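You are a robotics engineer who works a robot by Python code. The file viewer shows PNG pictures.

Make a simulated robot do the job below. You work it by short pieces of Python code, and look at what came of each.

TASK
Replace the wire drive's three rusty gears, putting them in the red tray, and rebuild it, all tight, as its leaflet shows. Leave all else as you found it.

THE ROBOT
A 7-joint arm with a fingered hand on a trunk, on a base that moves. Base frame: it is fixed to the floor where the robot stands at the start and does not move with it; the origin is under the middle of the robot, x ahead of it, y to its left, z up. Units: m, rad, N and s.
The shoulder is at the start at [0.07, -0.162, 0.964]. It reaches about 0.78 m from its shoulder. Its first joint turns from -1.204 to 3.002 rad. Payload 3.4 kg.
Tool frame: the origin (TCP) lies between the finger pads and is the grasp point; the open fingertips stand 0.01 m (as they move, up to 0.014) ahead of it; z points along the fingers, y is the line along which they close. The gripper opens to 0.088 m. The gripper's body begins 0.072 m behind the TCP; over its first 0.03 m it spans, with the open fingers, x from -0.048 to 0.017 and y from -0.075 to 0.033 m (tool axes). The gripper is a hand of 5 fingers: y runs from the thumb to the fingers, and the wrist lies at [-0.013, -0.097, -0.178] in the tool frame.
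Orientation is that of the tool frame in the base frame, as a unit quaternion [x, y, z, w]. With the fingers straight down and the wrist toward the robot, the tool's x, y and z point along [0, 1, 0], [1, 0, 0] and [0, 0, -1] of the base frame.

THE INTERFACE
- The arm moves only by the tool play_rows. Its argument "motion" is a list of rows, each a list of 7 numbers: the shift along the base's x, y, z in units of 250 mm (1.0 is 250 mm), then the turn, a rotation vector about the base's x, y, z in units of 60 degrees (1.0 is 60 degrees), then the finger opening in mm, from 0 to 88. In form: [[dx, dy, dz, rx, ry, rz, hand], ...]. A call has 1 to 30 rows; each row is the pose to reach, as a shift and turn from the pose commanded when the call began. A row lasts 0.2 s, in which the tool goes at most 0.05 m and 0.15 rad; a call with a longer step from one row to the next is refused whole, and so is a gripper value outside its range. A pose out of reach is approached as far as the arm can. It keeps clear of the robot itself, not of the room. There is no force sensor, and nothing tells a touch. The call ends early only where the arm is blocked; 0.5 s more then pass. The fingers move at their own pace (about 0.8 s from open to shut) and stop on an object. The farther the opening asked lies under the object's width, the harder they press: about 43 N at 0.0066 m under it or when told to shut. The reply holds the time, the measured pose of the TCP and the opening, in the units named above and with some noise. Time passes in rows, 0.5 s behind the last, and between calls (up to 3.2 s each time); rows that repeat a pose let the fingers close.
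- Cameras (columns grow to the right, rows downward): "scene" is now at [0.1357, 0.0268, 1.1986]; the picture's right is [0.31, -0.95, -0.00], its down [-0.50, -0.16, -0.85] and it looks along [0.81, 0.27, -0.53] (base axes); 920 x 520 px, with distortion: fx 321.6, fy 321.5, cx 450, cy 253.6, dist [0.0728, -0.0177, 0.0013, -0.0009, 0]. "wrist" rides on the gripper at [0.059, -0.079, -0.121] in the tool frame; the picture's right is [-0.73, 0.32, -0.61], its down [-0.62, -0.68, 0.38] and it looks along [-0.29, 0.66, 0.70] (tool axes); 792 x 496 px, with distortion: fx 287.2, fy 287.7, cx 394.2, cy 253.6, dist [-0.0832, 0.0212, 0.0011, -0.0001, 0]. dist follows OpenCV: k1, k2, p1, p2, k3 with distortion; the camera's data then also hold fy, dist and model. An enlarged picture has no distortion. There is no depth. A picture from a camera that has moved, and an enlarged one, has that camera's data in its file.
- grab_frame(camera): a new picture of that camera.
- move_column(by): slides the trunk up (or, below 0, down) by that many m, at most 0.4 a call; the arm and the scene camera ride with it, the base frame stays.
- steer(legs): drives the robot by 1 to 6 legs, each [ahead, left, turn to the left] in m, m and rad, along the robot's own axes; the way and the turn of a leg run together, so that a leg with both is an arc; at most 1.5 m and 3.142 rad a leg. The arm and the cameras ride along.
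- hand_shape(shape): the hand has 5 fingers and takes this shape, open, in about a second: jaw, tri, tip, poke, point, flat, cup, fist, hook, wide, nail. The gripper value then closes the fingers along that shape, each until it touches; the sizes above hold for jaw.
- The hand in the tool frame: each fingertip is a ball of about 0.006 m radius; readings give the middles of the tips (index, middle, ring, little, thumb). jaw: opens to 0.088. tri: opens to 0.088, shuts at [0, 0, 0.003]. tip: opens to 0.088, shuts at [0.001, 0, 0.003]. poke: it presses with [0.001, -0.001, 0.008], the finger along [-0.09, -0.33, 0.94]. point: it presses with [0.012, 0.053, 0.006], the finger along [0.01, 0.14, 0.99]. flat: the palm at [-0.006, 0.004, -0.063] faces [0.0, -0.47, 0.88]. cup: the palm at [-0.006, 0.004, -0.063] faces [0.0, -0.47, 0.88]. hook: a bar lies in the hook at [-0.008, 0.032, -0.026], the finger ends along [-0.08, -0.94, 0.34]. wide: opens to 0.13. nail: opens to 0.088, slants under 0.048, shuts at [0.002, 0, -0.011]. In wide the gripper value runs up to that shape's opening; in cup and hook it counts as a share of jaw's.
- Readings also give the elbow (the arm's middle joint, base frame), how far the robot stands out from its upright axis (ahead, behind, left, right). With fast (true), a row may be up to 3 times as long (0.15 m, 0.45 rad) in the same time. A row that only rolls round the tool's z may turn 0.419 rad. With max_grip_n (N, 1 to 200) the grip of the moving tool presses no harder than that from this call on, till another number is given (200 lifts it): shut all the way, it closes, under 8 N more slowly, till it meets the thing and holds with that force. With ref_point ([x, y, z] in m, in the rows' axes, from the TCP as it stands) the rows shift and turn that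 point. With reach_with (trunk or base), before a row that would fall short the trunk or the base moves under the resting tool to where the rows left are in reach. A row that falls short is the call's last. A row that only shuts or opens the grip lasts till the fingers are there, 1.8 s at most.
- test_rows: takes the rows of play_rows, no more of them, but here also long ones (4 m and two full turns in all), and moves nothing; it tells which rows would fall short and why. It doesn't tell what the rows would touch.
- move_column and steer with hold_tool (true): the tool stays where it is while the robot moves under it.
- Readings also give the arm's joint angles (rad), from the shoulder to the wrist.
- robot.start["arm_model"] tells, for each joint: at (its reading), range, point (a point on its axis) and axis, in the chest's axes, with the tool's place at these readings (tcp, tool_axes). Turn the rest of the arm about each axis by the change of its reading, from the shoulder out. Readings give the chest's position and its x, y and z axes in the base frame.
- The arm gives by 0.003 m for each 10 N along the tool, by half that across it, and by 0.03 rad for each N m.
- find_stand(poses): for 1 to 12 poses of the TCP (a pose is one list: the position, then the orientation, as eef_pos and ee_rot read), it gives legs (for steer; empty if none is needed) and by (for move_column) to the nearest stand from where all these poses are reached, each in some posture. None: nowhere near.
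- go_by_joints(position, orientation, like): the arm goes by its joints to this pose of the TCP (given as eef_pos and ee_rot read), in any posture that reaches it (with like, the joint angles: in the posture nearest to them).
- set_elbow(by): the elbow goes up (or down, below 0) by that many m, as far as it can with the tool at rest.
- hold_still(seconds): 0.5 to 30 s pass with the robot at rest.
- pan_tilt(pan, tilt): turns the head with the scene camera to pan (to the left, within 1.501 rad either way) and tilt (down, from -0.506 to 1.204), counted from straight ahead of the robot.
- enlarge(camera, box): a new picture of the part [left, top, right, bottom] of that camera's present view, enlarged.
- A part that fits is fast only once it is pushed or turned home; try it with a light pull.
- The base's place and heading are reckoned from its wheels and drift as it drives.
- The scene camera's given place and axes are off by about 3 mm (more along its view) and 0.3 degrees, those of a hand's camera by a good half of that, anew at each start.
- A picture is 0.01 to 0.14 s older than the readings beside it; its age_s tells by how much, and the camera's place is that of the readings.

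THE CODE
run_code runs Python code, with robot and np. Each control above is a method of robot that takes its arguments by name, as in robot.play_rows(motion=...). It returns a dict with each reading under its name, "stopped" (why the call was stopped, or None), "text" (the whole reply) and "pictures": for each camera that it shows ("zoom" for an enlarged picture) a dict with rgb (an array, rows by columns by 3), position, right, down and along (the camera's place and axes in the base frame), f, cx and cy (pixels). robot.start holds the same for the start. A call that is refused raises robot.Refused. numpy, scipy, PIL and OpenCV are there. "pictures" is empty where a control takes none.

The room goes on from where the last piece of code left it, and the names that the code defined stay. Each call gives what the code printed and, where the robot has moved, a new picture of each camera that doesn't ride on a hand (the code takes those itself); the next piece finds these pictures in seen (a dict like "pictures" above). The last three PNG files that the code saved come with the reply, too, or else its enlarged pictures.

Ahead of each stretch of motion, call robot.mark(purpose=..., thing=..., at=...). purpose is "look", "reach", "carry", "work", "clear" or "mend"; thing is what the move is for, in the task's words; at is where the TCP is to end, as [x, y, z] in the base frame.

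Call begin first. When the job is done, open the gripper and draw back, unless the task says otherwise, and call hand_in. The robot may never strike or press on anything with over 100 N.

Request:
begin()

```text
The code runs in /workdir/runs/start0.
time: 0.0
eef_pos: [0.3942, 0.0275, 1.0593]
ee_rot: [0.707, 0.707, 0.0, 0.0]
width: 0.0878
shape: jaw
fingertips: [[0.0046, 0.0484, 0.0017], [-0.0091, 0.0504, 0.0032], [-0.0234, 0.0495, -0.0003], [-0.0357, 0.0482, -0.0159], [0.0, -0.0496, 0.001]]
joint angles: [2.627, 0.332, -1.789, 1.813, -1.21, 1.41, -1.733]
elbow: [0.2223, -0.2363, 1.2247]
trunk travel left (down, up): [-0.45, 0.49]
robot x, y, heading: [0.0034, 0.0019, 0.004]
stands out: [0.458, 0.261, 0.261, 0.295]
chest position: [0.0003, -0.0011, 0.964]
chest axes: [[1.0, 0.0, -0.0004], [0.0, 1.0, 0.001], [0.0004, -0.001, 1.0]]
head pan, tilt: [0.318, 0.553]
at 0 s; pictures: scene
```

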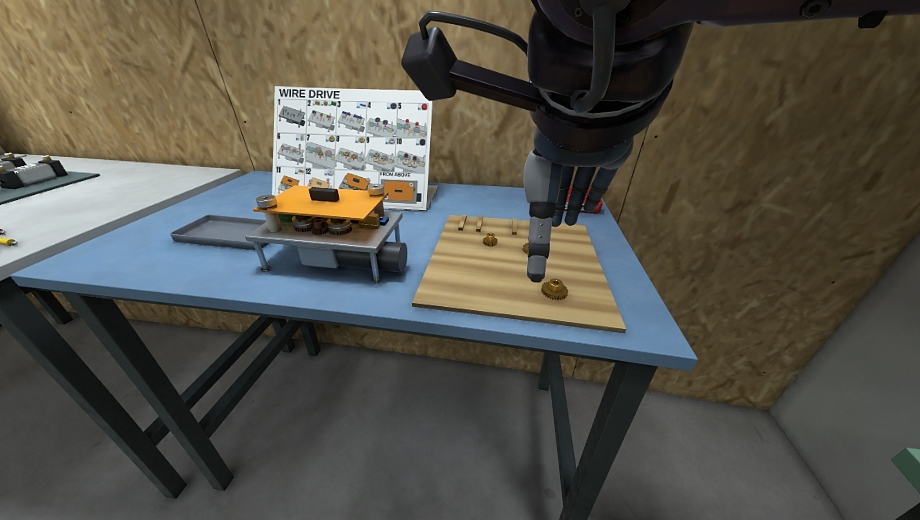

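```python
from PIL import Image
print(robot.start.keys())
print(robot.start['arm_model'])
r=robot.enlarge(camera='scene',box=[265,80,445,220])
z=r['pictures']['zoom']; print({k:v for k,v in z.items() if k!='rgb'}, z['rgb'].shape)
Image.fromarray(z['rgb']).save('a.png')
r=robot.enlarge(camera='scene',box=[235,170,425,295])
Image.fromarray(r['pictures']['zoom']['rgb']).save('b.png')
r=robot.grab_frame(camera='wrist')
Image.fromarray(r['pictures']['wrist']['rgb']).save('c.png')
print(r['text'])
```

```text
dict_keys(['stopped', 'text', 'time', 'eef_pos', 'ee_rot', 'width', 'shape', 'fingertips', 'joint angles', 'elbow', 'trunk travel left (down, up)', 'robot x, y, heading', 'stands out', 'chest position', 'chest axes', 'head pan, tilt', 'pictures', 'arm_model'])
{'at': [2.62742, 0.33126, -1.78914, 1.81305, -1.20882, 1.40988, -1.73224], 'range': [[-1.15192, 2.96706], [-0.40143, 2.56563], [-2.56563, 2.56563], [0.03491, 2.51327], [-2.86234, 2.86234], [-1.41372, 1.41372], [-3.00197, 3.00197]], 'point': [[0.0696, -0.0942, 0.0001], [0.0696, -0.1607, 0.0002], [0.1127, -0.1908, 0.0765], [0.2231, -0.2346, 0.2595], [0.2569, -0.1559, 0.2807], [0.2966, 0.017, 0.2748], [0.3297, 0.017, 0.2308]], 'axis': [[0.0, -1.0, 0.001], [0.8708, -0.0005, -0.4916], [0.4648, -0.3245, 0.8238], [-0.8155, 0.2054, 0.541], [0.2232, 0.9742, -0.0334], [-0.7882, 0.1602, -0.5942], [0.6019, -0.0009, -0.7986]], 'slides': [False, False, False, False, False, False, False], 'tcp': [0.3934, 0.0294, 0.0969], 'tool_axes': [[0.0, 1.0, -0.001], [1.0, 0.0, 0.0001], [0.0001, -0.001, -1.0]]}
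{'position': array([0.1357, 0.0268, 1.1986]), 'right': array([ 0.3123, -0.95  , -0.001 ]), 'down': array([-0.5001, -0.1635, -0.8504]), 'along': array([ 0.8077,  0.2661, -0.5261]), 'f': 1208.4, 'cx': 808.7, 'cy': 641.5, 'age_s': 0.054} (518, 920, 3)
taken
at 0 s; pictures: a.png, b.png, c.png
```

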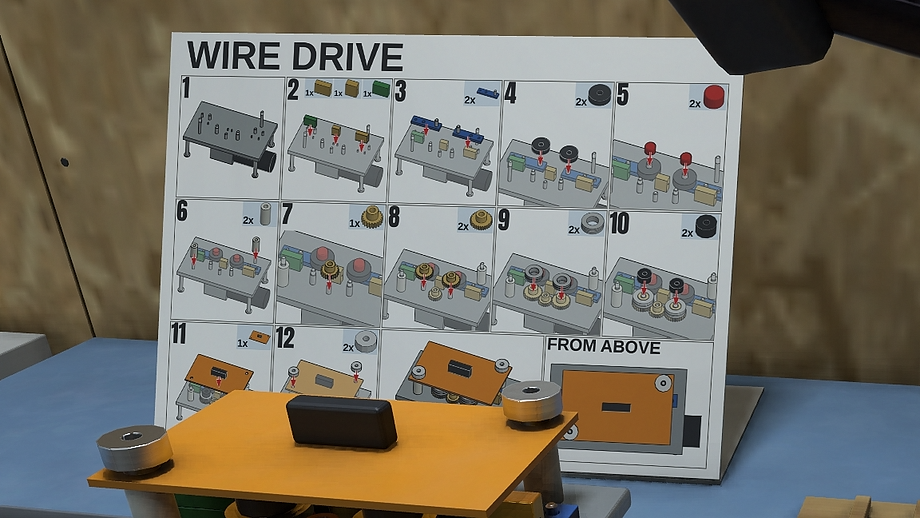

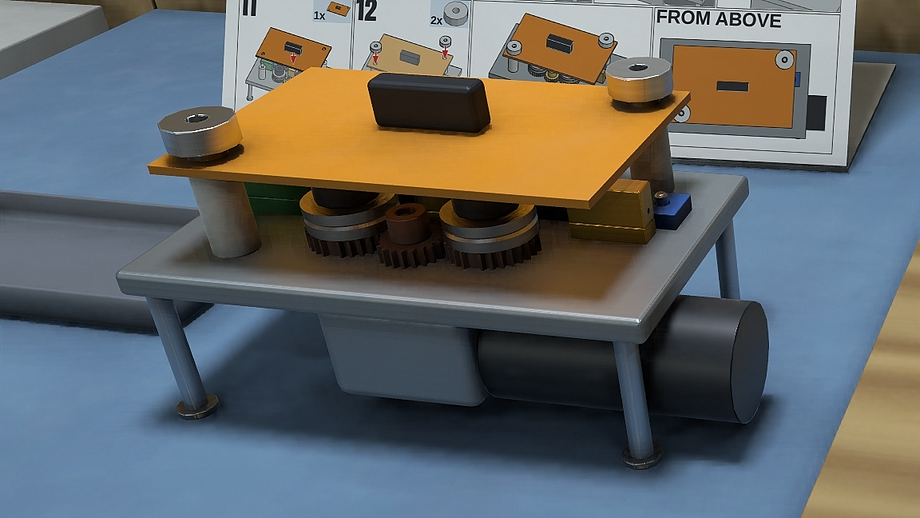

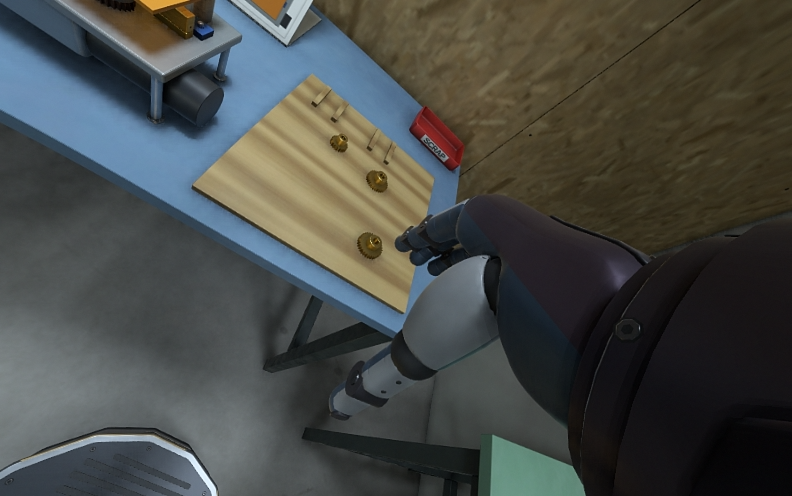

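```python
def zoom(cam,box,name=None):
    r=robot.enlarge(camera=cam,box=list(box))
    z=r['pictures']['zoom']
    if name: Image.fromarray(z['rgb']).save(name)
    return z
z=zoom('scene',[272,96,372,137],'a.png'); print(z['f'])
z=zoom('scene',[340,96,440,140],'b.png')
z=zoom('scene',[272,130,372,175],'c.png')
```

```text
3059.6
at 0 s; pictures: a.png, b.png, c.png
```

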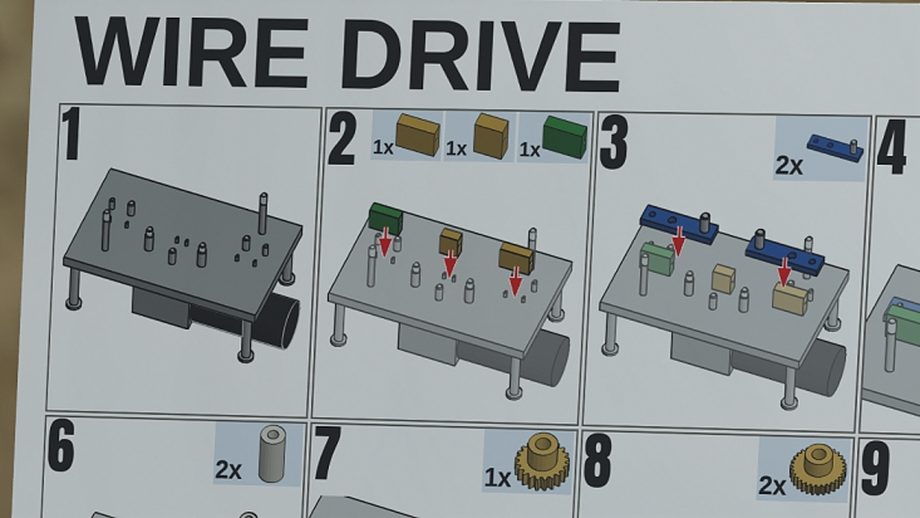

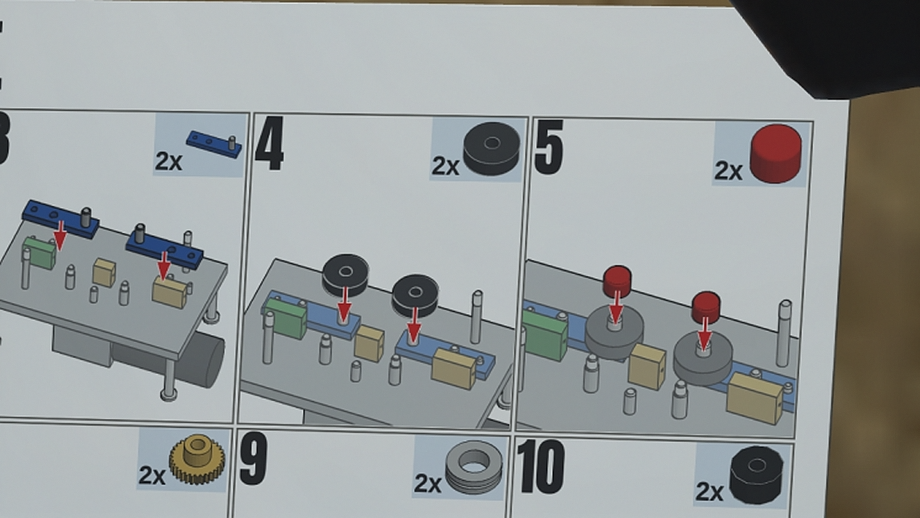

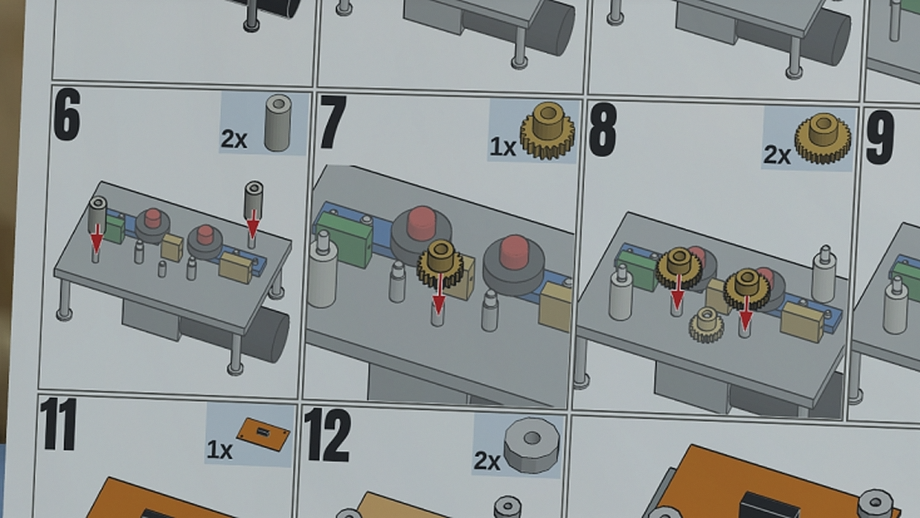

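```python
z=zoom('scene',[335,130,435,178],'a.png'); print(z['f'])
z=zoom('scene',[272,160,435,215],'b.png')
z=zoom('wrist',[290,70,480,280],'c.png')
```

```text
2995.8
at 0 s; pictures: a.png, b.png, c.png
```

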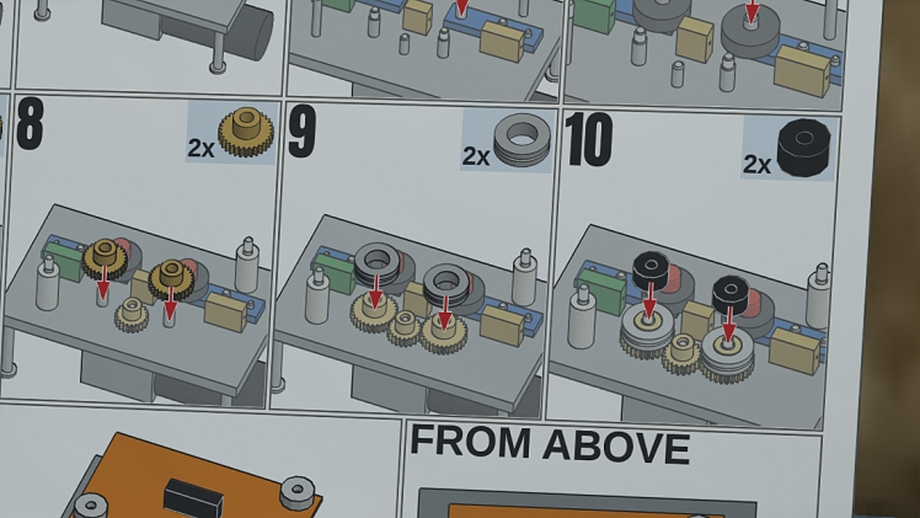

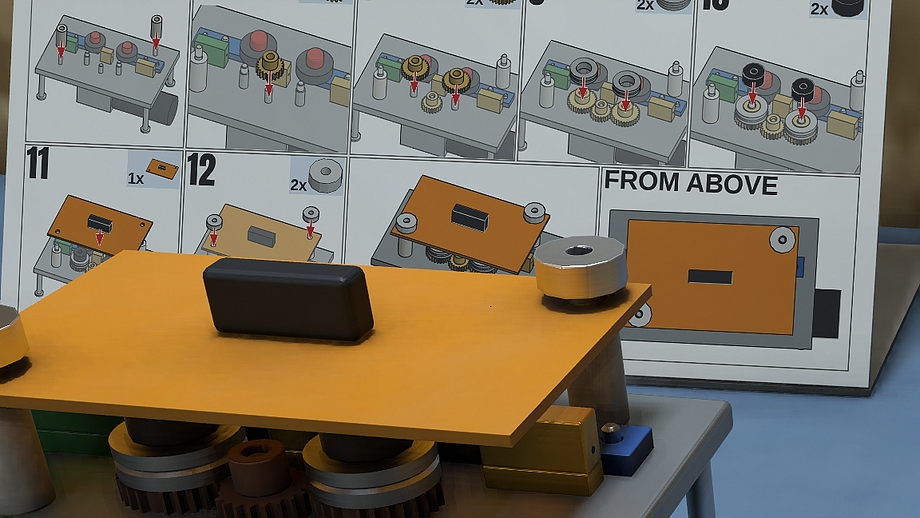

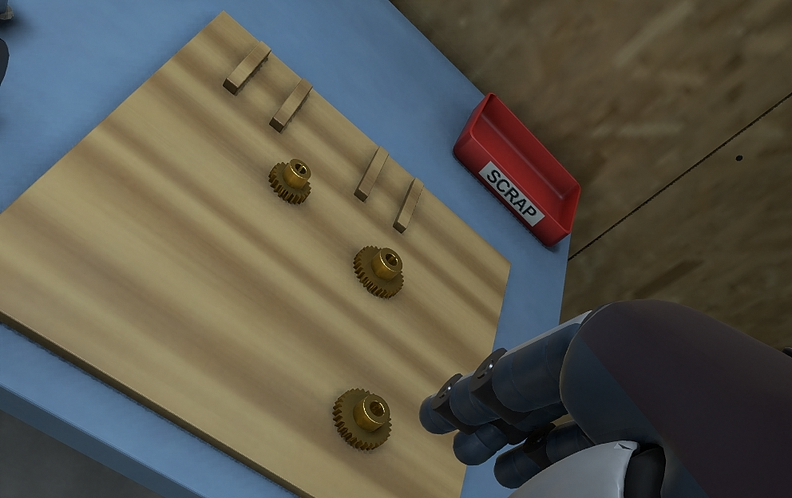

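```python
import cv2
from scipy.spatial.transform import Rotation as R
def grab(cam,name=None):
    r=robot.grab_frame(camera=cam); p=r['pictures'][cam]
    if name: Image.fromarray(p['rgb']).save(name)
    return p
def Kd(p):
    K=np.array([[p['f'],0,p['cx']],[0,p.get('fy',p['f']),p['cy']],[0,0,1.]])
    d=np.array(p.get('dist',[0,0,0,0,0]),float)
    return K,d
def Rc(p): return np.array([p['right'],p['down'],p['along']],float)
def ray(p,u,v):
    K,d=Kd(p)
    x=cv2.undistortPointsIter(np.array([[[u,v]]],float),K,d,None,None,(cv2.TERM_CRITERIA_COUNT|cv2.TERM_CRITERIA_EPS,100,1e-10))[0,0]
    w=Rc(p).T@np.array([x[0],x[1],1.]); return np.array(p['position'],float),w/np.linalg.norm(w)
def onz(p,u,v,z):
    o,d=ray(p,u,v); return o+d*(z-o[2])/d[2]
def proj(p,X):
    K,d=Kd(p); X=np.atleast_2d(np.array(X,float))
    Xc=(X-np.array(p['position']))@Rc(p).T
    uv,_=cv2.projectPoints(Xc,np.zeros(3),np.zeros(3),K,d); return uv[:,0,:].squeeze()
def tri(*obs):
    A=np.zeros((3,3));b=np.zeros(3);rs=[]
    for p,u,v in obs:
        o,d=ray(p,u,v);M=np.eye(3)-np.outer(d,d);A+=M;b+=M@o;rs.append((o,M))
    X=np.linalg.solve(A,b); return X,[round(float(np.linalg.norm(M@(X-o))),4) for o,M in rs]
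np.set_printoptions(precision=4,suppress=True)
S0=grab('scene');W0=grab('wrist')
print({k:v for k,v in S0.items() if k!='rgb'});print({k:v for k,v in W0.items() if k!='rgb'})
zs=zoom('scene',[400,190,640,340],'a.png')
zw=zoom('wrist',[170,60,480,330],'b.png')
zw2=zoom('wrist',[60,0,260,130],'c.png')
```

```text
{'position': array([0.1357, 0.0268, 1.1986]), 'right': array([ 0.3123, -0.95  , -0.001 ]), 'down': array([-0.5001, -0.1635, -0.8504]), 'along': array([ 0.8077,  0.2661, -0.5261]), 'f': 321.6, 'cx': 450.0, 'cy': 253.6, 'fy': 321.5, 'dist': array([ 0.0728, -0.0177,  0.0013, -0.0009,  0.    ]), 'model': 'radial', 'age_s': 0.054}
{'position': array([0.3154, 0.0872, 1.1812]), 'right': array([ 0.3227, -0.727 ,  0.606 ]), 'down': array([-0.6827, -0.6223, -0.383 ]), 'along': array([ 0.6556, -0.2901, -0.6972]), 'f': 287.2, 'cx': 394.2, 'cy': 253.6, 'fy': 287.7, 'dist': array([-0.0832,  0.0212,  0.0011, -0.0001,  0.    ]), 'model': 'radial', 'age_s': 0.024}
at 0 s; pictures: a.png, b.png, c.png
```

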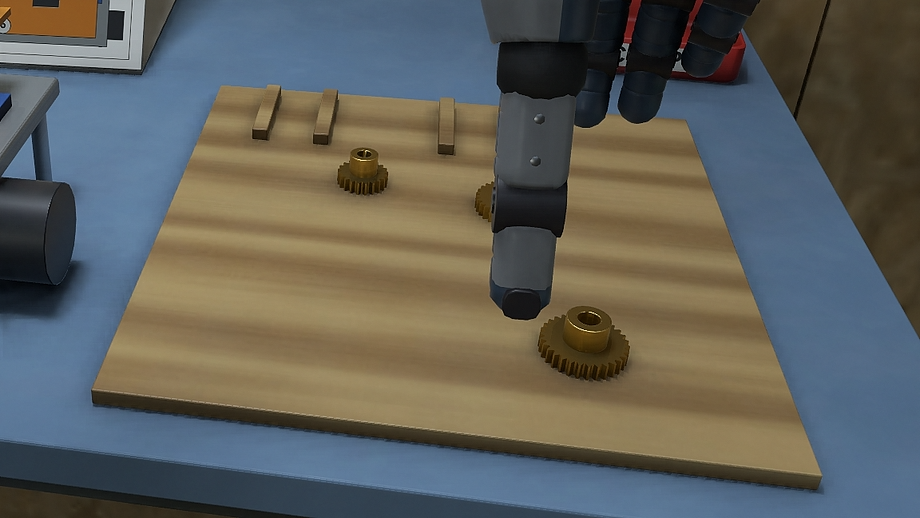

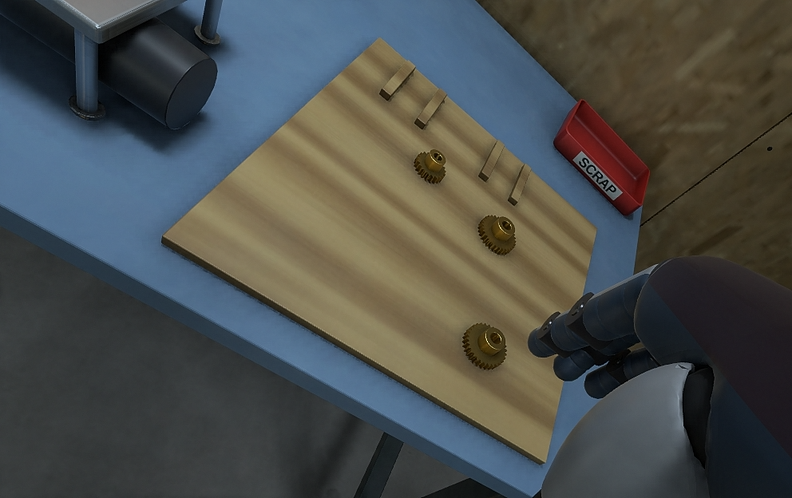

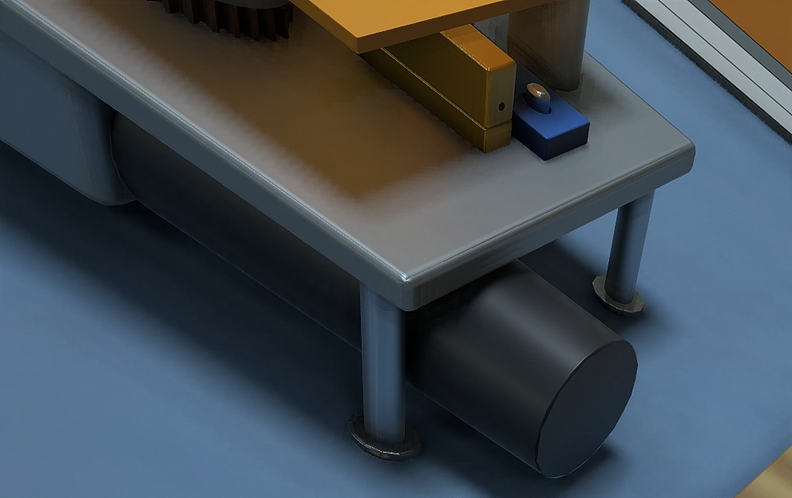

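```python
print('board FL top',tri((zs,92,391),(zw,162,237)))
print('board FR top',tri((zs,822,476),(zw,546,460)))
print('board BL',tri((zs,221,86),(zw,381,38)))
print('board BR',tri((zs,687,120),(zw,597,231)))
print('pinion top',tri((zs,364,153),(zw,438,156)))
print('gear near top',tri((zs,588,317),(zw,495,338)))
zd=zoom('scene',[235,170,425,295])
print('cover FR corner top',tri((zd,590,200),(zw2,358,39)))
print('plate FR top',tri((zd,641,322),(zw2,407,280)))
print('plate BR top',tri((zd,748,177),(zw2,693,143)))
print('foot FR',tri((zd,641,459),(zw2,385,436)))
print('guide hole',tri((zd,649,213),(zw2,502,106)))
```

```text
board FL top (array([0.4973, 0.2108, 0.8566]), [0.0001, 0.0001])
board FR top (array([ 0.5479, -0.1075,  0.8524]), [0.0004, 0.0004])
board BL (array([0.8355, 0.2581, 0.8564]), [0.001, 0.001])
board BR (array([ 0.8589, -0.0563,  0.8659]), [0.0012, 0.0012])
pinion top (array([0.7253, 0.132 , 0.879 ]), [0.0001, 0.0001])
gear near top (array([ 0.5943, -0.0037,  0.8802]), [0.0006, 0.0006])
cover FR corner top (array([0.5499, 0.312 , 0.9684]), [0.0001, 0.0001])
plate FR top (array([0.5408, 0.2908, 0.9211]), [0.0003, 0.0003])
plate BR top (array([0.6804, 0.3095, 0.9223]), [0.0006, 0.0006])
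foot FR (array([0.549 , 0.3059, 0.8426]), [0.0, 0.0])
guide hole (array([0.6096, 0.3235, 0.9333]), [0.0002, 0.0002])
at 0 s; pictures: 016_zoom.png
```

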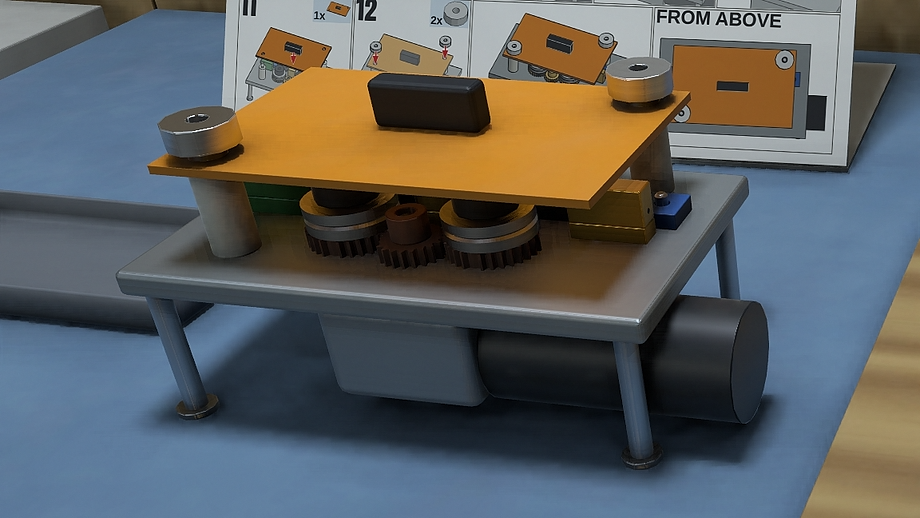

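```python
for n,(u,v) in dict(FL=(148,165),FR=(590,200),BR=(690,92),BL=(309,68)).items(): print('cover',n,onz(zd,u,v,0.9684))
for n,(u,v) in dict(FL=(117,272),FR=(641,322),BR=(748,177)).items(): print('plate',n,onz(zd,u,v,0.9215))
for z in (0.982,0.985,0.988): print('nuts',z,onz(zd,197,118,z),onz(zd,640,66,z))
for n,(u,v) in dict(tFR=(697,359),tFL=(14,277),tBL=(250,171),greyFL=(171,235),greyBL=(208,215),greyFR=(257,243)).items(): print(n,onz(S0,u,v,0.843))
for n,(u,v) in dict(a=(581,99),b=(650,170),c=(640,208),d=(564,130)).items(): print('red',n,onz(zw,u,v,0.875))
print('red',tri((zs,745,40),(zw,640,208)))
print('gear far',onz(zw,506,227,0.879))
AM=robot.start['arm_model']
q0=np.array(AM['at']);rng=np.array(AM['range']);PT=np.array(AM['point']);AX=np.array(AM['axis']);AX/=np.linalg.norm(AX,axis=1)[:,None]
T0=np.array(AM['tcp']);RT0=np.array(AM['tool_axes']).T
def fk(q,jac=False):
    Rm=np.eye(3);t=np.zeros(3);ps=[];as_=[]
    for i in range(7):
        ps.append(Rm@PT[i]+t);as_.append(Rm@AX[i])
        Ri=R.from_rotvec(AX[i]*(q[i]-q0[i])).as_matrix()
        t=t+Rm@(PT[i]-Ri@PT[i]);Rm=Rm@Ri
    p=Rm@T0+t;Rt=Rm@RT0
    if jac:
        J=np.array([np.r_[np.cross(a,p-c),a] for a,c in zip(as_,ps)]).T
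        return p,Rt,J,np.array(ps)
    return p,Rt
print(fk(q0))
z=zoom('scene',[150,190,300,275],'a.png')
```

```text
cover FL [0.5221 0.5064 0.9684]
cover FR [0.5499 0.312  0.9684]
cover BR [0.6682 0.3292 0.9684]
cover BL [0.6391 0.5234 0.9684]
plate FL [0.5072 0.5272 0.9215]
plate FR [0.5401 0.2901 0.9215]
plate BR [0.6817 0.3095 0.9215]
nuts 0.982 [0.5443 0.4969 0.982 ] [0.6594 0.349  0.982 ]
nuts 0.985 [0.5387 0.4904 0.985 ] [0.6522 0.3446 0.985 ]
nuts 0.988 [0.533  0.4839 0.988 ] [0.6449 0.3401 0.988 ]
tFR [ 0.5302 -0.1916  0.843 ]
tFL [0.3688 0.9168 0.843 ]
tBL [0.9823 1.0293 0.843 ]
greyFL [0.565  0.8199 0.843 ]
greyBL [0.669  0.8406 0.843 ]
greyFR [0.5937 0.6183 0.843 ]
red a [1.0647 0.0573 0.875 ]
red b [ 1.0796 -0.0907  0.875 ]
red c [ 0.9667 -0.0969  0.875 ]
red d [0.9593 0.0511 0.875 ]
red (array([ 0.9248, -0.0869,  0.8981]), [0.0037, 0.0037])
gear far [0.7177 0.0421 0.879 ]
(array([0.3934, 0.0294, 0.0969]), array([[ 0.    ,  1.    ,  0.0001],
       [ 1.    ,  0.    , -0.001 ],
       [-0.001 ,  0.0001, -1.    ]]))
at 0 s; pictures: a.png
```

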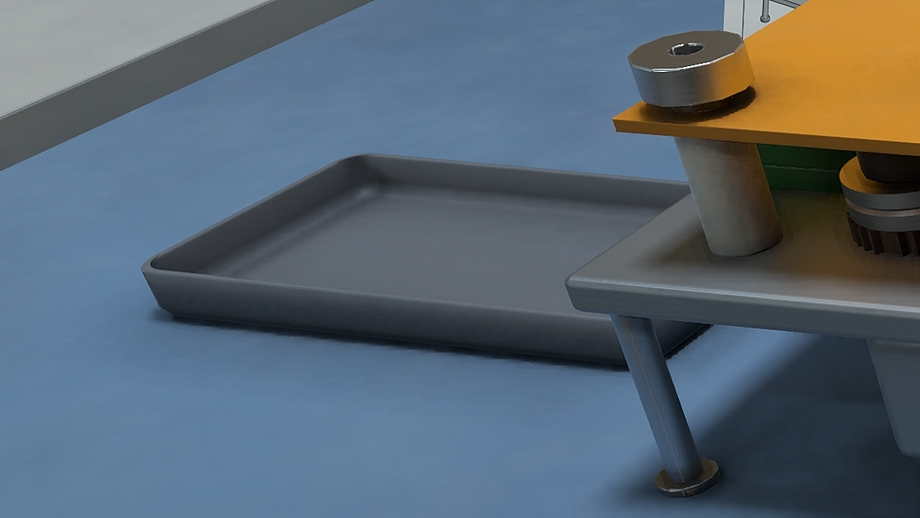

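```python
def Rdown(psi):
    c,s=np.cos(psi),np.sin(psi)
    y=np.array([c,s,0]);z=np.array([0,0,-1.]);return np.c_[np.cross(y,z),y,z]
def ik(p,Rt,q,iters=60,m=0.03):
    q=q.copy();lo=rng[:,0]+m;hi=rng[:,1]-m
    for it in range(iters):
        pp,RR,J,_=fk(q,True)
        e=np.r_[p-pp,0.3*R.from_matrix(Rt@RR.T).as_rotvec()]
        if np.linalg.norm(e)<3e-4: return q,True
        J=J.copy();J[3:]*=0.3
        free=np.ones(7,bool)
        for k in range(3):
            Jf=J*free
            dq=Jf.T@np.linalg.solve(Jf@Jf.T+1e-4*np.eye(6),e)
            bad=((q<=lo+1e-6)&(dq<0))|((q>=hi-1e-6)&(dq>0))
            if not bad.any(): break
            free&=~bad
        dq*=min(1,0.4/max(np.abs(dq).max(),1e-9))
        q=np.clip(q+dq,lo,hi)
    return q,False
def tochest(P,st):
    bx,by,h,tr=st;Rz=R.from_euler('z',-h).as_matrix()
    return Rz@(np.array(P)-[bx,by,0.964+tr])
def yawrange(P,st,psi0=np.radians(50)):
    p=tochest(P,st);h=st[2]
    q,ok=ik(p,Rdown(psi0-h),q0,200)
    if not ok: return None
    out=[]
    for sg in (-1,1):
        qq=q.copy();a=psi0
        while abs(a-psi0)<3.2:
            q2,ok=ik(p,Rdown(a+sg*0.1745-h),qq,30)
            if not ok: break
            qq=q2;a+=sg*0.1745
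        out.append(int(round(np.degrees(a))))
    return out
import time
t=time.time()
pts=dict(nutL=(0.5387,0.4904,0.98),nutR=(0.652,0.345,0.98),gear=(0.575,0.41,0.94),bgear=(0.594,-0.004,0.875),stick=(0.8,0.08,0.87))
for st in [(0.2,0.35,0.143,0.2),(0.2,0.35,0.143,0.3),(0.2,0.35,0.143,0.4),(0.25,0.35,0.143,0.3),(0.25,0.4,0.143,0.3),(0.25,0.4,0.143,0.4)]:
    print(st,{k:yawrange(P,st) for k,P in pts.items()},yawrange((0.95,0.0,0.9),st,0.),round(time.time()-t))
```

```text
(0.2, 0.35, 0.143, 0.2) {'nutL': [-50, 140], 'nutR': [-90, 60], 'gear': [-140, 80], 'bgear': [0, 120], 'stick': None} None 1
(0.2, 0.35, 0.143, 0.3) {'nutL': [-30, 120], 'nutR': [-110, 70], 'gear': [-140, 90], 'bgear': [10, 60], 'stick': None} None 1
(0.2, 0.35, 0.143, 0.4) {'nutL': [-20, 110], 'nutR': [-130, 70], 'gear': [50, 100], 'bgear': [-20, 70], 'stick': None} None 2
(0.25, 0.35, 0.143, 0.3) {'nutL': [0, 140], 'nutR': [-140, 80], 'gear': [-140, 100], 'bgear': [10, 80], 'stick': None} None 2
(0.25, 0.4, 0.143, 0.3) {'nutL': None, 'nutR': [-140, 70], 'gear': [50, 100], 'bgear': [0, 70], 'stick': None} None 3
(0.25, 0.4, 0.143, 0.4) {'nutL': None, 'nutR': [30, 80], 'gear': None, 'bgear': [-30, 70], 'stick': None} None 3
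at 0 s; pictures: none, as the robot has not moved
```

```python
SH=np.array([0.0696,-0.1607,0.0001]);WR=np.array([0.2966,0.017,0.2748])
w_tool=RT0.T@(WR-T0);print(w_tool)
def rot(a,t): 
    K=np.array([[0,-a[2],a[1]],[a[2],0,-a[0]],[-a[1],a[0],0]]);return np.eye(3)+np.sin(t)*K+(1-np.cos(t))*K@K
def sp1(a,p,q):
    p=p-a*(a@p);q=q-a*(a@q);return np.arctan2(a@np.cross(p,q),p@q)
def dec3(a1,a2,a3,M):
    # M=rot(a1,t1)rot(a2,t2)rot(a3,t3)
    q=M@a3;c=a1@a2
    al=(c*(a2@a3)-a1@q)/(c*c-1);be=(c*(a1@q)-a2@a3)/(c*c-1);cr=np.cross(a1,a2)
    g2=(1-al*al-be*be-2*al*be*c)/(cr@cr)
    if g2<0: return []
    out=[]
    for g in (np.sqrt(g2),-np.sqrt(g2)):
        z=al*a1+be*a2+g*cr;t2=sp1(a2,a3,z);t1=sp1(a1,z,q)
        M3=rot(a2,-t2)@rot(a1,-t1)@M;v=np.cross(a3,a2);out.append((t1,t2,sp1(a3,v,M3@v)))
    return out
q4s=np.linspace(rng[3,0],rng[3,1],400)
d4=np.array([np.linalg.norm(PT[3]+rot(AX[3],t-q0[3])@(WR-PT[3])-SH) for t in q4s]);print(d4.max(),d4.min(),q4s[d4.argmax()])
im=d4.argmax()
def wrapto(q):
    mid=rng.mean(1);return mid+(q-mid+np.pi)%(2*np.pi)-np.pi
def iks(p,Rt,sw=np.radians(np.arange(-30,150,10))):
    W=p+Rt@w_tool;d=np.linalg.norm(W-SH)
    if d>d4.max()-0.003 or d<d4.min(): return []
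    q4=np.interp(-d,-d4[im:],q4s[im:]);R4=rot(AX[3],q4-q0[3])
    w0=PT[3]+R4@(WR-PT[3])-SH;w0/=np.linalg.norm(w0);e0=PT[3]-SH;e0=e0-w0*(w0@e0);e0/=np.linalg.norm(e0)
    w1=(W-SH)/d;dn=np.array([0,0,-1.]);dn=dn-w1*(w1@dn);dn/=np.linalg.norm(dn);rt=np.cross(dn,w1)
    out=[]
    for s in sw:
        e1=np.cos(s)*dn+np.sin(s)*rt
        M=np.c_[w1,e1,np.cross(w1,e1)]@np.c_[w0,e0,np.cross(w0,e0)].T
        Mw=(M@R4).T@Rt@RT0.T
        for a in dec3(*AX[:3],M):
            for b in dec3(*AX[4:],Mw):
                q=wrapto(q0+np.r_[a,q4-q0[3],b]);m=np.minimum(q-rng[:,0],rng[:,1]-q).min()
                if m>0: out.append((m,np.degrees(s),q))
    return out
for o in iks(T0,RT0,np.radians(np.arange(-180,180,10))): print(o)
def yawmap(P,st,psis=range(-90,181,15)):
    p=tochest(P,st);s=''
    for a in psis:
        o=iks(p,Rdown(np.radians(a)-st[2]))
        m=max([x[0] for x in o],default=-1)
        s+='.' if m<0 else str(min(9,int(m*10)))
    return s
pts['tray']=(0.95,0.0,0.91)
for st in [(0.15,0.35,0.143,0.2),(0.2,0.35,0.143,0.2),(0.2,0.35,0.143,0.3),(0.2,0.35,0.143,0.4),(0.25,0.3,0.143,0.2),(0.25,0.3,0.143,0.3),(0.25,0.3,0.143,0.4)]:
    print(st)
    for k,P in pts.items(): print('  %6s'%k,yawmap(P,st))
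```

```text
[-0.0126 -0.0968 -0.1779]
0.5729035009391328 0.23497526809412345 0.2026185714285714
(np.float64(0.11660647619535314), np.float64(140.0), array([ 2.7343,  0.3014, -1.923 ,  1.813 ,  2.0222, -1.2971,  1.3595]))
(np.float64(0.11678050618144864), np.float64(140.0), array([ 2.7343,  0.3014, -1.923 ,  1.813 , -1.1193,  1.2969, -1.782 ]))
(np.float64(0.11321201489402544), np.float64(150.0), array([ 2.8538,  0.2488, -2.0759,  1.813 ,  2.1418, -1.1689,  1.2834]))
(np.float64(0.11321201489402544), np.float64(150.0), array([ 2.8538,  0.2488, -2.0759,  1.813 , -0.9997,  1.1687, -1.8582]))
(np.float64(0.004708446224410245), np.float64(160.0), array([ 2.9624,  0.1797, -2.2193,  1.813 ,  2.2797, -1.0509,  1.1854]))
(np.float64(0.004708446224410245), np.float64(160.0), array([ 2.9624,  0.1797, -2.2193,  1.813 , -0.8618,  1.0507, -1.9562]))
(0.15, 0.35, 0.143, 0.2)
    nutL ....012333345664310
    nutR ..01122345565431...
    gear ..00122222345554210
   bgear 123334456863100....
   stick 0123456775.........
    tray ...................
(0.2, 0.35, 0.143, 0.2)
    nutL ....012221223455431
    nutR ..0011222234553210.
    gear ..00111101123455421
   bgear 1222223456764310000
   stick 011235677652.......
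    tray ...................
(0.2, 0.35, 0.143, 0.3)
    nutL .....00122234565432
    nutR 0011011233456553210
    gear 0111110122334565432
   bgear 0012445675754310000
   stick 12245689975........
    tray ...................
(0.2, 0.35, 0.143, 0.4)
    nutL .....00113456766432
    nutR 0000111345677653210
    gear 0000001124567765432
   bgear 1223578999864210001
   stick .44578875..........
    tray ...................
(0.25, 0.3, 0.143, 0.2)
    nutL ......0122223455432
    nutR ...0121111234554210
    gear ..00011100112345432
   bgear 000..00123456543211
   stick .0012456776531.....
    tray ..245666...........
(0.25, 0.3, 0.143, 0.3)
    nutL .......012334565432
    nutR 0001111122334654321
    gear .....00112233456533
   bgear ..00223345656432111
   stick 01123568988531.....
    tray ...4664............
(0.25, 0.3, 0.143, 0.4)
    nutL .......012356655432
    nutR 0000000134556665332
    gear .....01112456775542
   bgear 0123456778987543222
   stick 22345689997........
    tray ...................
at 0 s; pictures: none, as the robot has not moved
```

```python
def Rtilt(psi,tilt):
    return Rdown(psi)@R.from_euler('x',-tilt).as_matrix()
print(Rtilt(0,0.3))
def trayok(P,st):
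    s=''
    for tl in (0,5,10,15,20,25,30):
        o=iks(tochest(P,st),Rtilt(np.radians(-10)-st[2],np.radians(tl)));m=max([x[0] for x in o],default=-1);s+='.' if m<0 else str(min(9,int(m*10)))
    return s
pts.pop('tray',None);pts['cover']=(0.62,0.13,0.88)
for st in [(0.22,0.3,0.143,0.25),(0.22,0.26,0.143,0.25),(0.24,0.24,0.143,0.25),(0.2,0.26,0.4,0.25),(0.2,0.22,0.4,0.25),(0.2,0.22,0.4,0.3),(0.22,0.2,0.3,0.25)]:
    print(st,trayok((0.98,0.0,0.87),st))
    for k,P in pts.items(): print('  %6s'%k,yawmap(P,st))
```

```text
[[ 0.      0.9553  0.2955]
 [ 1.      0.      0.    ]
 [ 0.      0.2955 -0.9553]]
(0.22, 0.3, 0.143, 0.25) .....34
    nutL ......0123334565432
    nutR ..00122222345553210
    gear .000112222234565432
   bgear ..01112345674221000
   stick 0112356788742......
   cover .....01123345542211
(0.22, 0.26, 0.143, 0.25) ....456
    nutL .......012345554320
    nutR ..00122333456654210
    gear ....001133344665432
   bgear ....011234565322100
   stick 01123457887531.....
   cover ......1112345543211
(0.24, 0.24, 0.143, 0.25) ..57888
    nutL .......011344443210
    nutR ...0122333345654310
    gear .....00123344565432
   bgear .....00123345432110
   stick 001123568876420....
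   cover 0.....0011234553221
(0.2, 0.26, 0.4, 0.25) ...5667
    nutL ....011223334565432
    nutR ..00111122345644210
    gear .000111122223455432
   bgear 0001111234567643211
   stick 01122467887531.....
   cover ......0112345643210
(0.2, 0.22, 0.4, 0.25) ..46778
    nutL .....01123455666431
    nutR ...0111233345654210
    gear ...0112123334565432
   bgear 0000001123456643110
   stick 00112356887642.....
   cover 0.....0011234553221
(0.2, 0.22, 0.4, 0.3) .....44
    nutL .....00123456766531
    nutR ..01111123456654320
    gear .001111112445665532
   bgear ...0022234567543211
   stick 01123468998641.....
   cover 00...01223445654321
(0.22, 0.2, 0.3, 0.25) .567888
    nutL .......012345554320
    nutR ...0122233456654310
    gear ....001133445675432
   bgear .....00012345532110
   stick 001123567876431....
   cover 0......011234554221
at 0 s; pictures: none, as the robot has not moved
```

```python
robot.mark(purpose='reach',thing='wire drive',at=[0.55,0.40,1.31])
r=robot.move_column(by=0.25);print(r['text'])
th=0.4;V=np.array([[np.sin(th),-(1-np.cos(th))],[1-np.cos(th),np.sin(th)]])/th
a,l=np.linalg.solve(V,[0.2,0.22])
r=robot.steer(legs=[[a,l,th]]);print(r['text'])
r=robot.pan_tilt(pan=-0.25,tilt=0.98);print(r['text'])
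```

```text
time: 3.7
eef_pos: [0.3934, 0.0265, 1.3095]
ee_rot: [0.707, 0.707, 0.0, -0.001]
width: 0.0878
shape: jaw
fingertips: [[0.0046, 0.0484, 0.0017], [-0.0091, 0.0504, 0.0032], [-0.0234, 0.0495, -0.0003], [-0.0357, 0.0482, -0.0159], [0.0, -0.0496, 0.001]]
joint angles: [2.627, 0.33, -1.789, 1.812, -1.208, 1.41, -1.731]
elbow: [0.2235, -0.2366, 1.4731]
trunk travel left (down, up): [-0.7, 0.24]
robot x, y, heading: [0.0034, 0.0019, 0.004]
stands out: [0.458, 0.261, 0.261, 0.295]
chest position: [0.001, -0.0019, 1.2115]
chest axes: [[1.0, 0.0, -0.0004], [0.0, 1.0, 0.001], [0.0004, -0.001, 1.0]]
head pan, tilt: [0.318, 0.553]
time: 6.2
eef_pos: [0.5581, 0.4037, 1.3104]
ee_rot: [0.553, 0.833, 0.0, -0.001]
width: 0.0878
shape: jaw
fingertips: [[0.0046, 0.0484, 0.0017], [-0.0091, 0.0504, 0.0032], [-0.0234, 0.0495, -0.0003], [-0.0357, 0.0482, -0.0159], [0.0, -0.0496, 0.001]]
joint angles: [2.627, 0.332, -1.789, 1.81, -1.208, 1.41, -1.733]
elbow: [0.5031, 0.093, 1.4704]
trunk travel left (down, up): [-0.699, 0.241]
robot x, y, heading: [0.2062, 0.2292, 0.396]
stands out: [0.459, 0.261, 0.261, 0.295]
chest position: [0.2044, 0.2244, 1.2136]
chest axes: [[0.922, 0.3872, -0.0008], [-0.3872, 0.922, 0.0006], [0.001, -0.0003, 1.0]]
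head pan, tilt: [0.318, 0.553]
time: 7.5
eef_pos: [0.5576, 0.402, 1.31]
ee_rot: [0.553, 0.833, 0.0, -0.001]
width: 0.0878
shape: jaw
fingertips: [[0.0046, 0.0484, 0.0017], [-0.0091, 0.0504, 0.0032], [-0.0234, 0.0495, -0.0003], [-0.0357, 0.0482, -0.0159], [0.0, -0.0496, 0.001]]
joint angles: [2.627, 0.332, -1.789, 1.812, -1.208, 1.41, -1.733]
elbow: [0.5031, 0.093, 1.4704]
trunk travel left (down, up): [-0.699, 0.241]
robot x, y, heading: [0.2063, 0.2293, 0.396]
stands out: [0.458, 0.261, 0.261, 0.296]
chest position: [0.2042, 0.2239, 1.2136]
chest axes: [[0.922, 0.3872, -0.0004], [-0.3872, 0.922, 0.001], [0.0007, -0.0008, 1.0]]
head pan, tilt: [-0.25, 0.979]
at 8 s; pictures: scene
```

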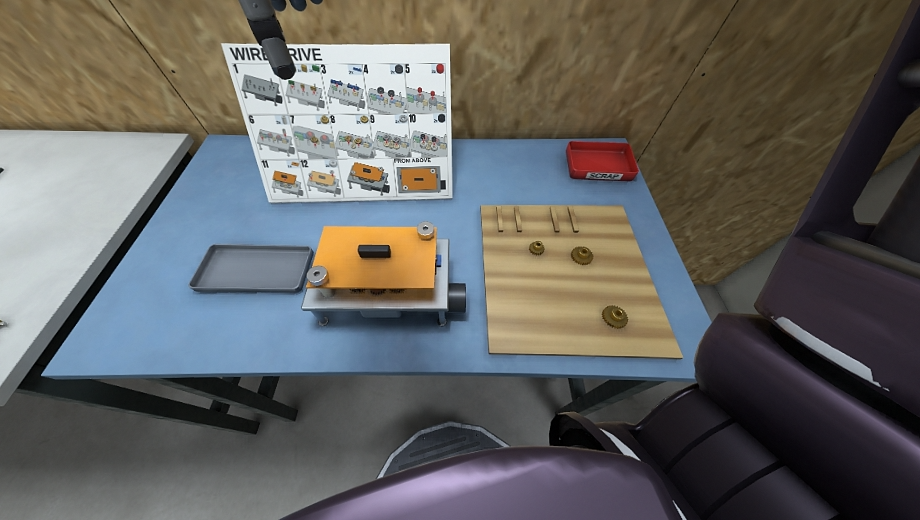

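```python
S1=grab('scene');W1=grab('wrist','c.png')
print({k:v for k,v in S1.items() if k!='rgb'});print({k:v for k,v in W1.items() if k!='rgb'})
zd1=zoom('scene',[290,218,470,330],'a.png')
zb1=zoom('scene',[470,195,700,365],'b.png')
```

```text
{'position': array([0.3218, 0.2533, 1.4132]), 'right': array([ 0.1467, -0.9892, -0.0009]), 'down': array([-0.8216, -0.1214, -0.557 ]), 'along': array([ 0.5508,  0.0824, -0.8305]), 'f': 321.6, 'cx': 450.0, 'cy': 253.6, 'fy': 321.5, 'dist': array([ 0.0728, -0.0177,  0.0013, -0.0009,  0.    ]), 'model': 'radial', 'age_s': 0.05}
{'position': array([0.4619, 0.4264, 1.4307]), 'right': array([ 0.579 , -0.5441,  0.6071]), 'down': array([-0.3869, -0.8389, -0.3829]), 'along': array([ 0.7177, -0.0132, -0.6962]), 'f': 287.2, 'cx': 394.2, 'cy': 253.6, 'fy': 287.7, 'dist': array([-0.0832,  0.0212,  0.0011, -0.0001,  0.    ]), 'model': 'radial', 'age_s': 0.021}
at 8 s; pictures: c.png, a.png, b.png
```

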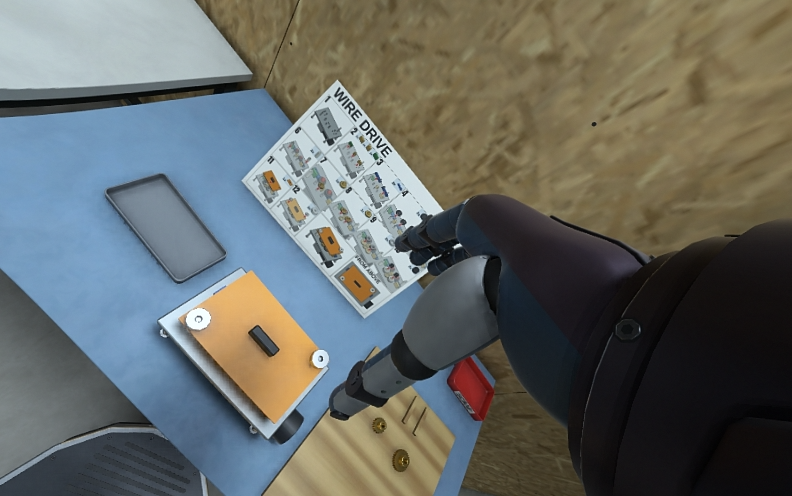

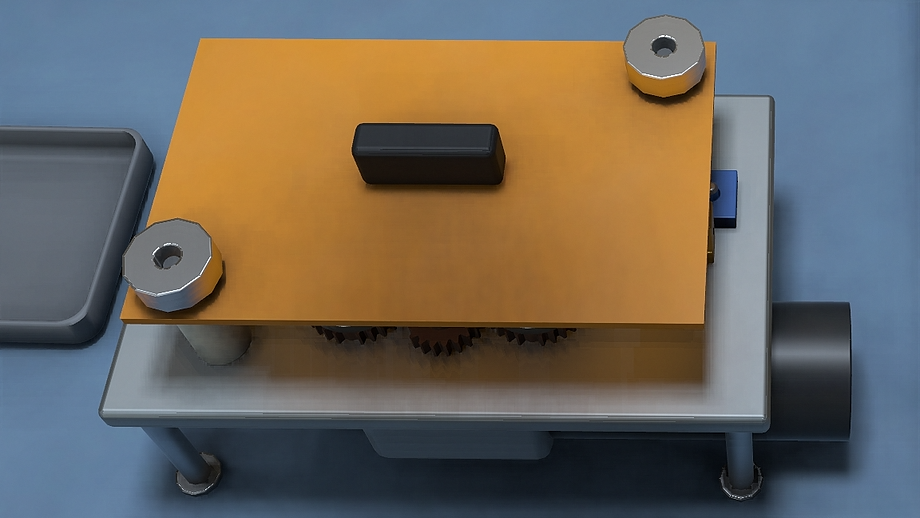

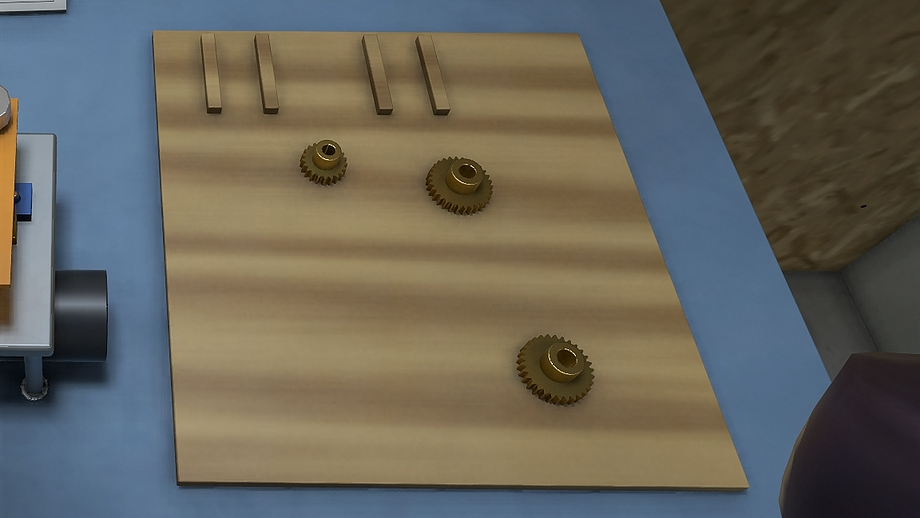

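```python
zw1=zoom('wrist',[150,260,345,440],'a.png')
zt1=zoom('scene',[555,130,650,190],'b.png')
zwt1=zoom('wrist',[360,345,510,480],'c.png')
```

```text
at 8 s; pictures: a.png, b.png, c.png
```

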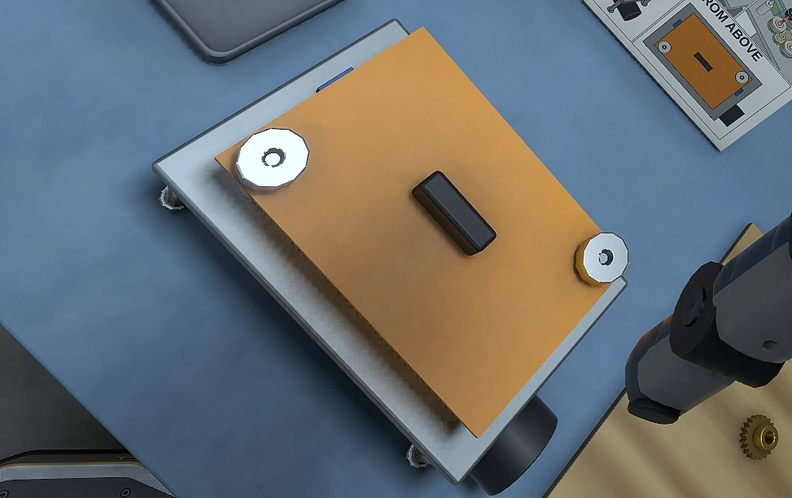

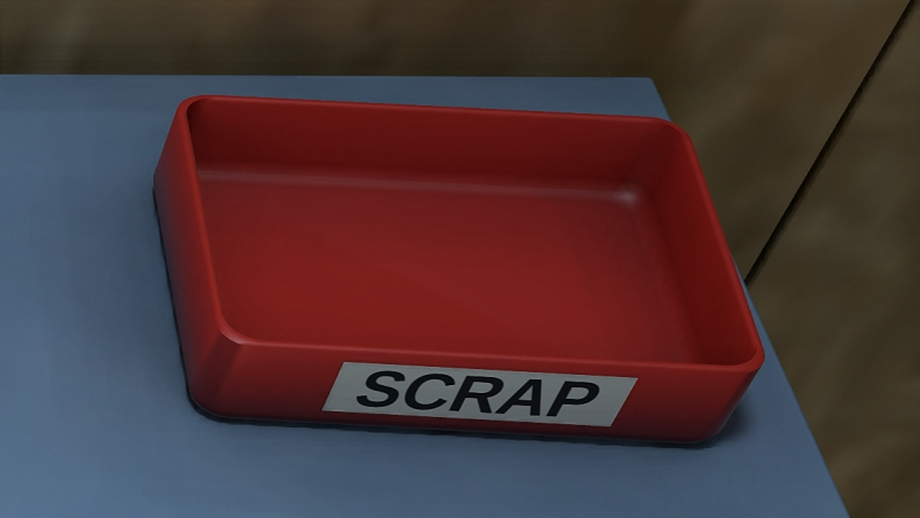

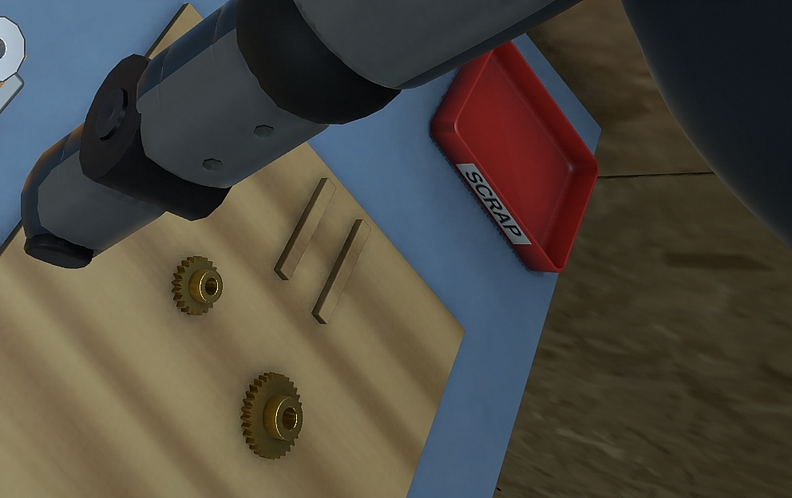

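```python
for n,a,b in [('cFL',(121,319),(216,158)),('cFR',(704,323),(477,438)),('cBL',(200,39),(424,27)),('nutL',(167,256),(273,157)),('nutR',(664,46),(606,257))]:
    print(n,tri((zd1,*a),(zw1,*b)))
print('cBR',onz(zd1,716,42,0.968))
print('pinion',tri((zb1,328,149),(zwt1,210,286)))
print('gearfar',tri((zb1,467,171),(zwt1,289,418)))
print('boardBR',tri((zb1,578,33),(zwt1,465,333)))
print('boardBL',tri((zb1,153,31),(zwt1,188,3)))
print('label TL',tri((zt1,344,362),(zwt1,472,163)),'label TR',tri((zt1,638,378),(zwt1,532,244)))
print('table BR',tri((zt1,651,78),(zwt1,601,128)))
print('stick3',tri((zb1,384,109),(zwt1,282,273)))
```

```text
cFL (array([0.5237, 0.5063, 0.968 ]), [0.0009, 0.0009])
cFR (array([0.5507, 0.3128, 0.967 ]), [0.0, 0.0])
cBL (array([0.642 , 0.5226, 0.9693]), [0.001, 0.001])
nutL (array([0.5407, 0.4913, 0.9844]), [0.0005, 0.0005])
nutR (array([0.6521, 0.3447, 0.9842]), [0.0001, 0.0001])
cBR [0.6693 0.3291 0.968 ]
pinion (array([0.7272, 0.1324, 0.8771]), [0.0005, 0.0005])
gearfar (array([0.7237, 0.0414, 0.8759]), [0.0003, 0.0003])
boardBR (array([ 0.8759, -0.0573,  0.8597]), [0.0006, 0.0006])
boardBL (array([0.8351, 0.2582, 0.8559]), [0.0004, 0.0004])
label TL (array([0.9592, 0.0153, 0.8727]), [0.0009, 0.0009]) label TR (array([ 0.965 , -0.0654,  0.8728]), [0.0004, 0.0004])
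table BR (array([ 1.1419, -0.106 ,  0.8443]), [0.0008, 0.0008])
stick3 (array([0.7793, 0.0898, 0.8624]), [0.0005, 0.0005])
at 8 s; pictures: none, as the robot has not moved
```

```python
r=robot.grab_frame(camera='wrist');print({k:v for k,v in r.items() if k!='pictures'})
for i in range(4):
    p=grab('wrist');print(p['position'],p['along'],grab('scene')['position'])
zn=zoom('scene',[410,217,442,245],'a.png')
zl=zoom('scene',[300,260,336,294],'b.png')
zh=zoom('scene',[350,238,398,265],'c.png')
print(zn['f'],zl['f'])
```

```text
{'stopped': None, 'text': 'taken', 'taken': ''}
[0.4619 0.4264 1.4307] [ 0.7177 -0.0132 -0.6962] [0.3218 0.2533 1.4132]
[0.4619 0.4264 1.4307] [ 0.7177 -0.0132 -0.6962] [0.3218 0.2533 1.4132]
[0.4619 0.4264 1.4307] [ 0.7177 -0.0132 -0.6962] [0.3218 0.2533 1.4132]
[0.4619 0.4264 1.4307] [ 0.7177 -0.0132 -0.6962] [0.3218 0.2533 1.4132]
5188.7 4944.4
at 8 s; pictures: a.png, b.png, c.png
```

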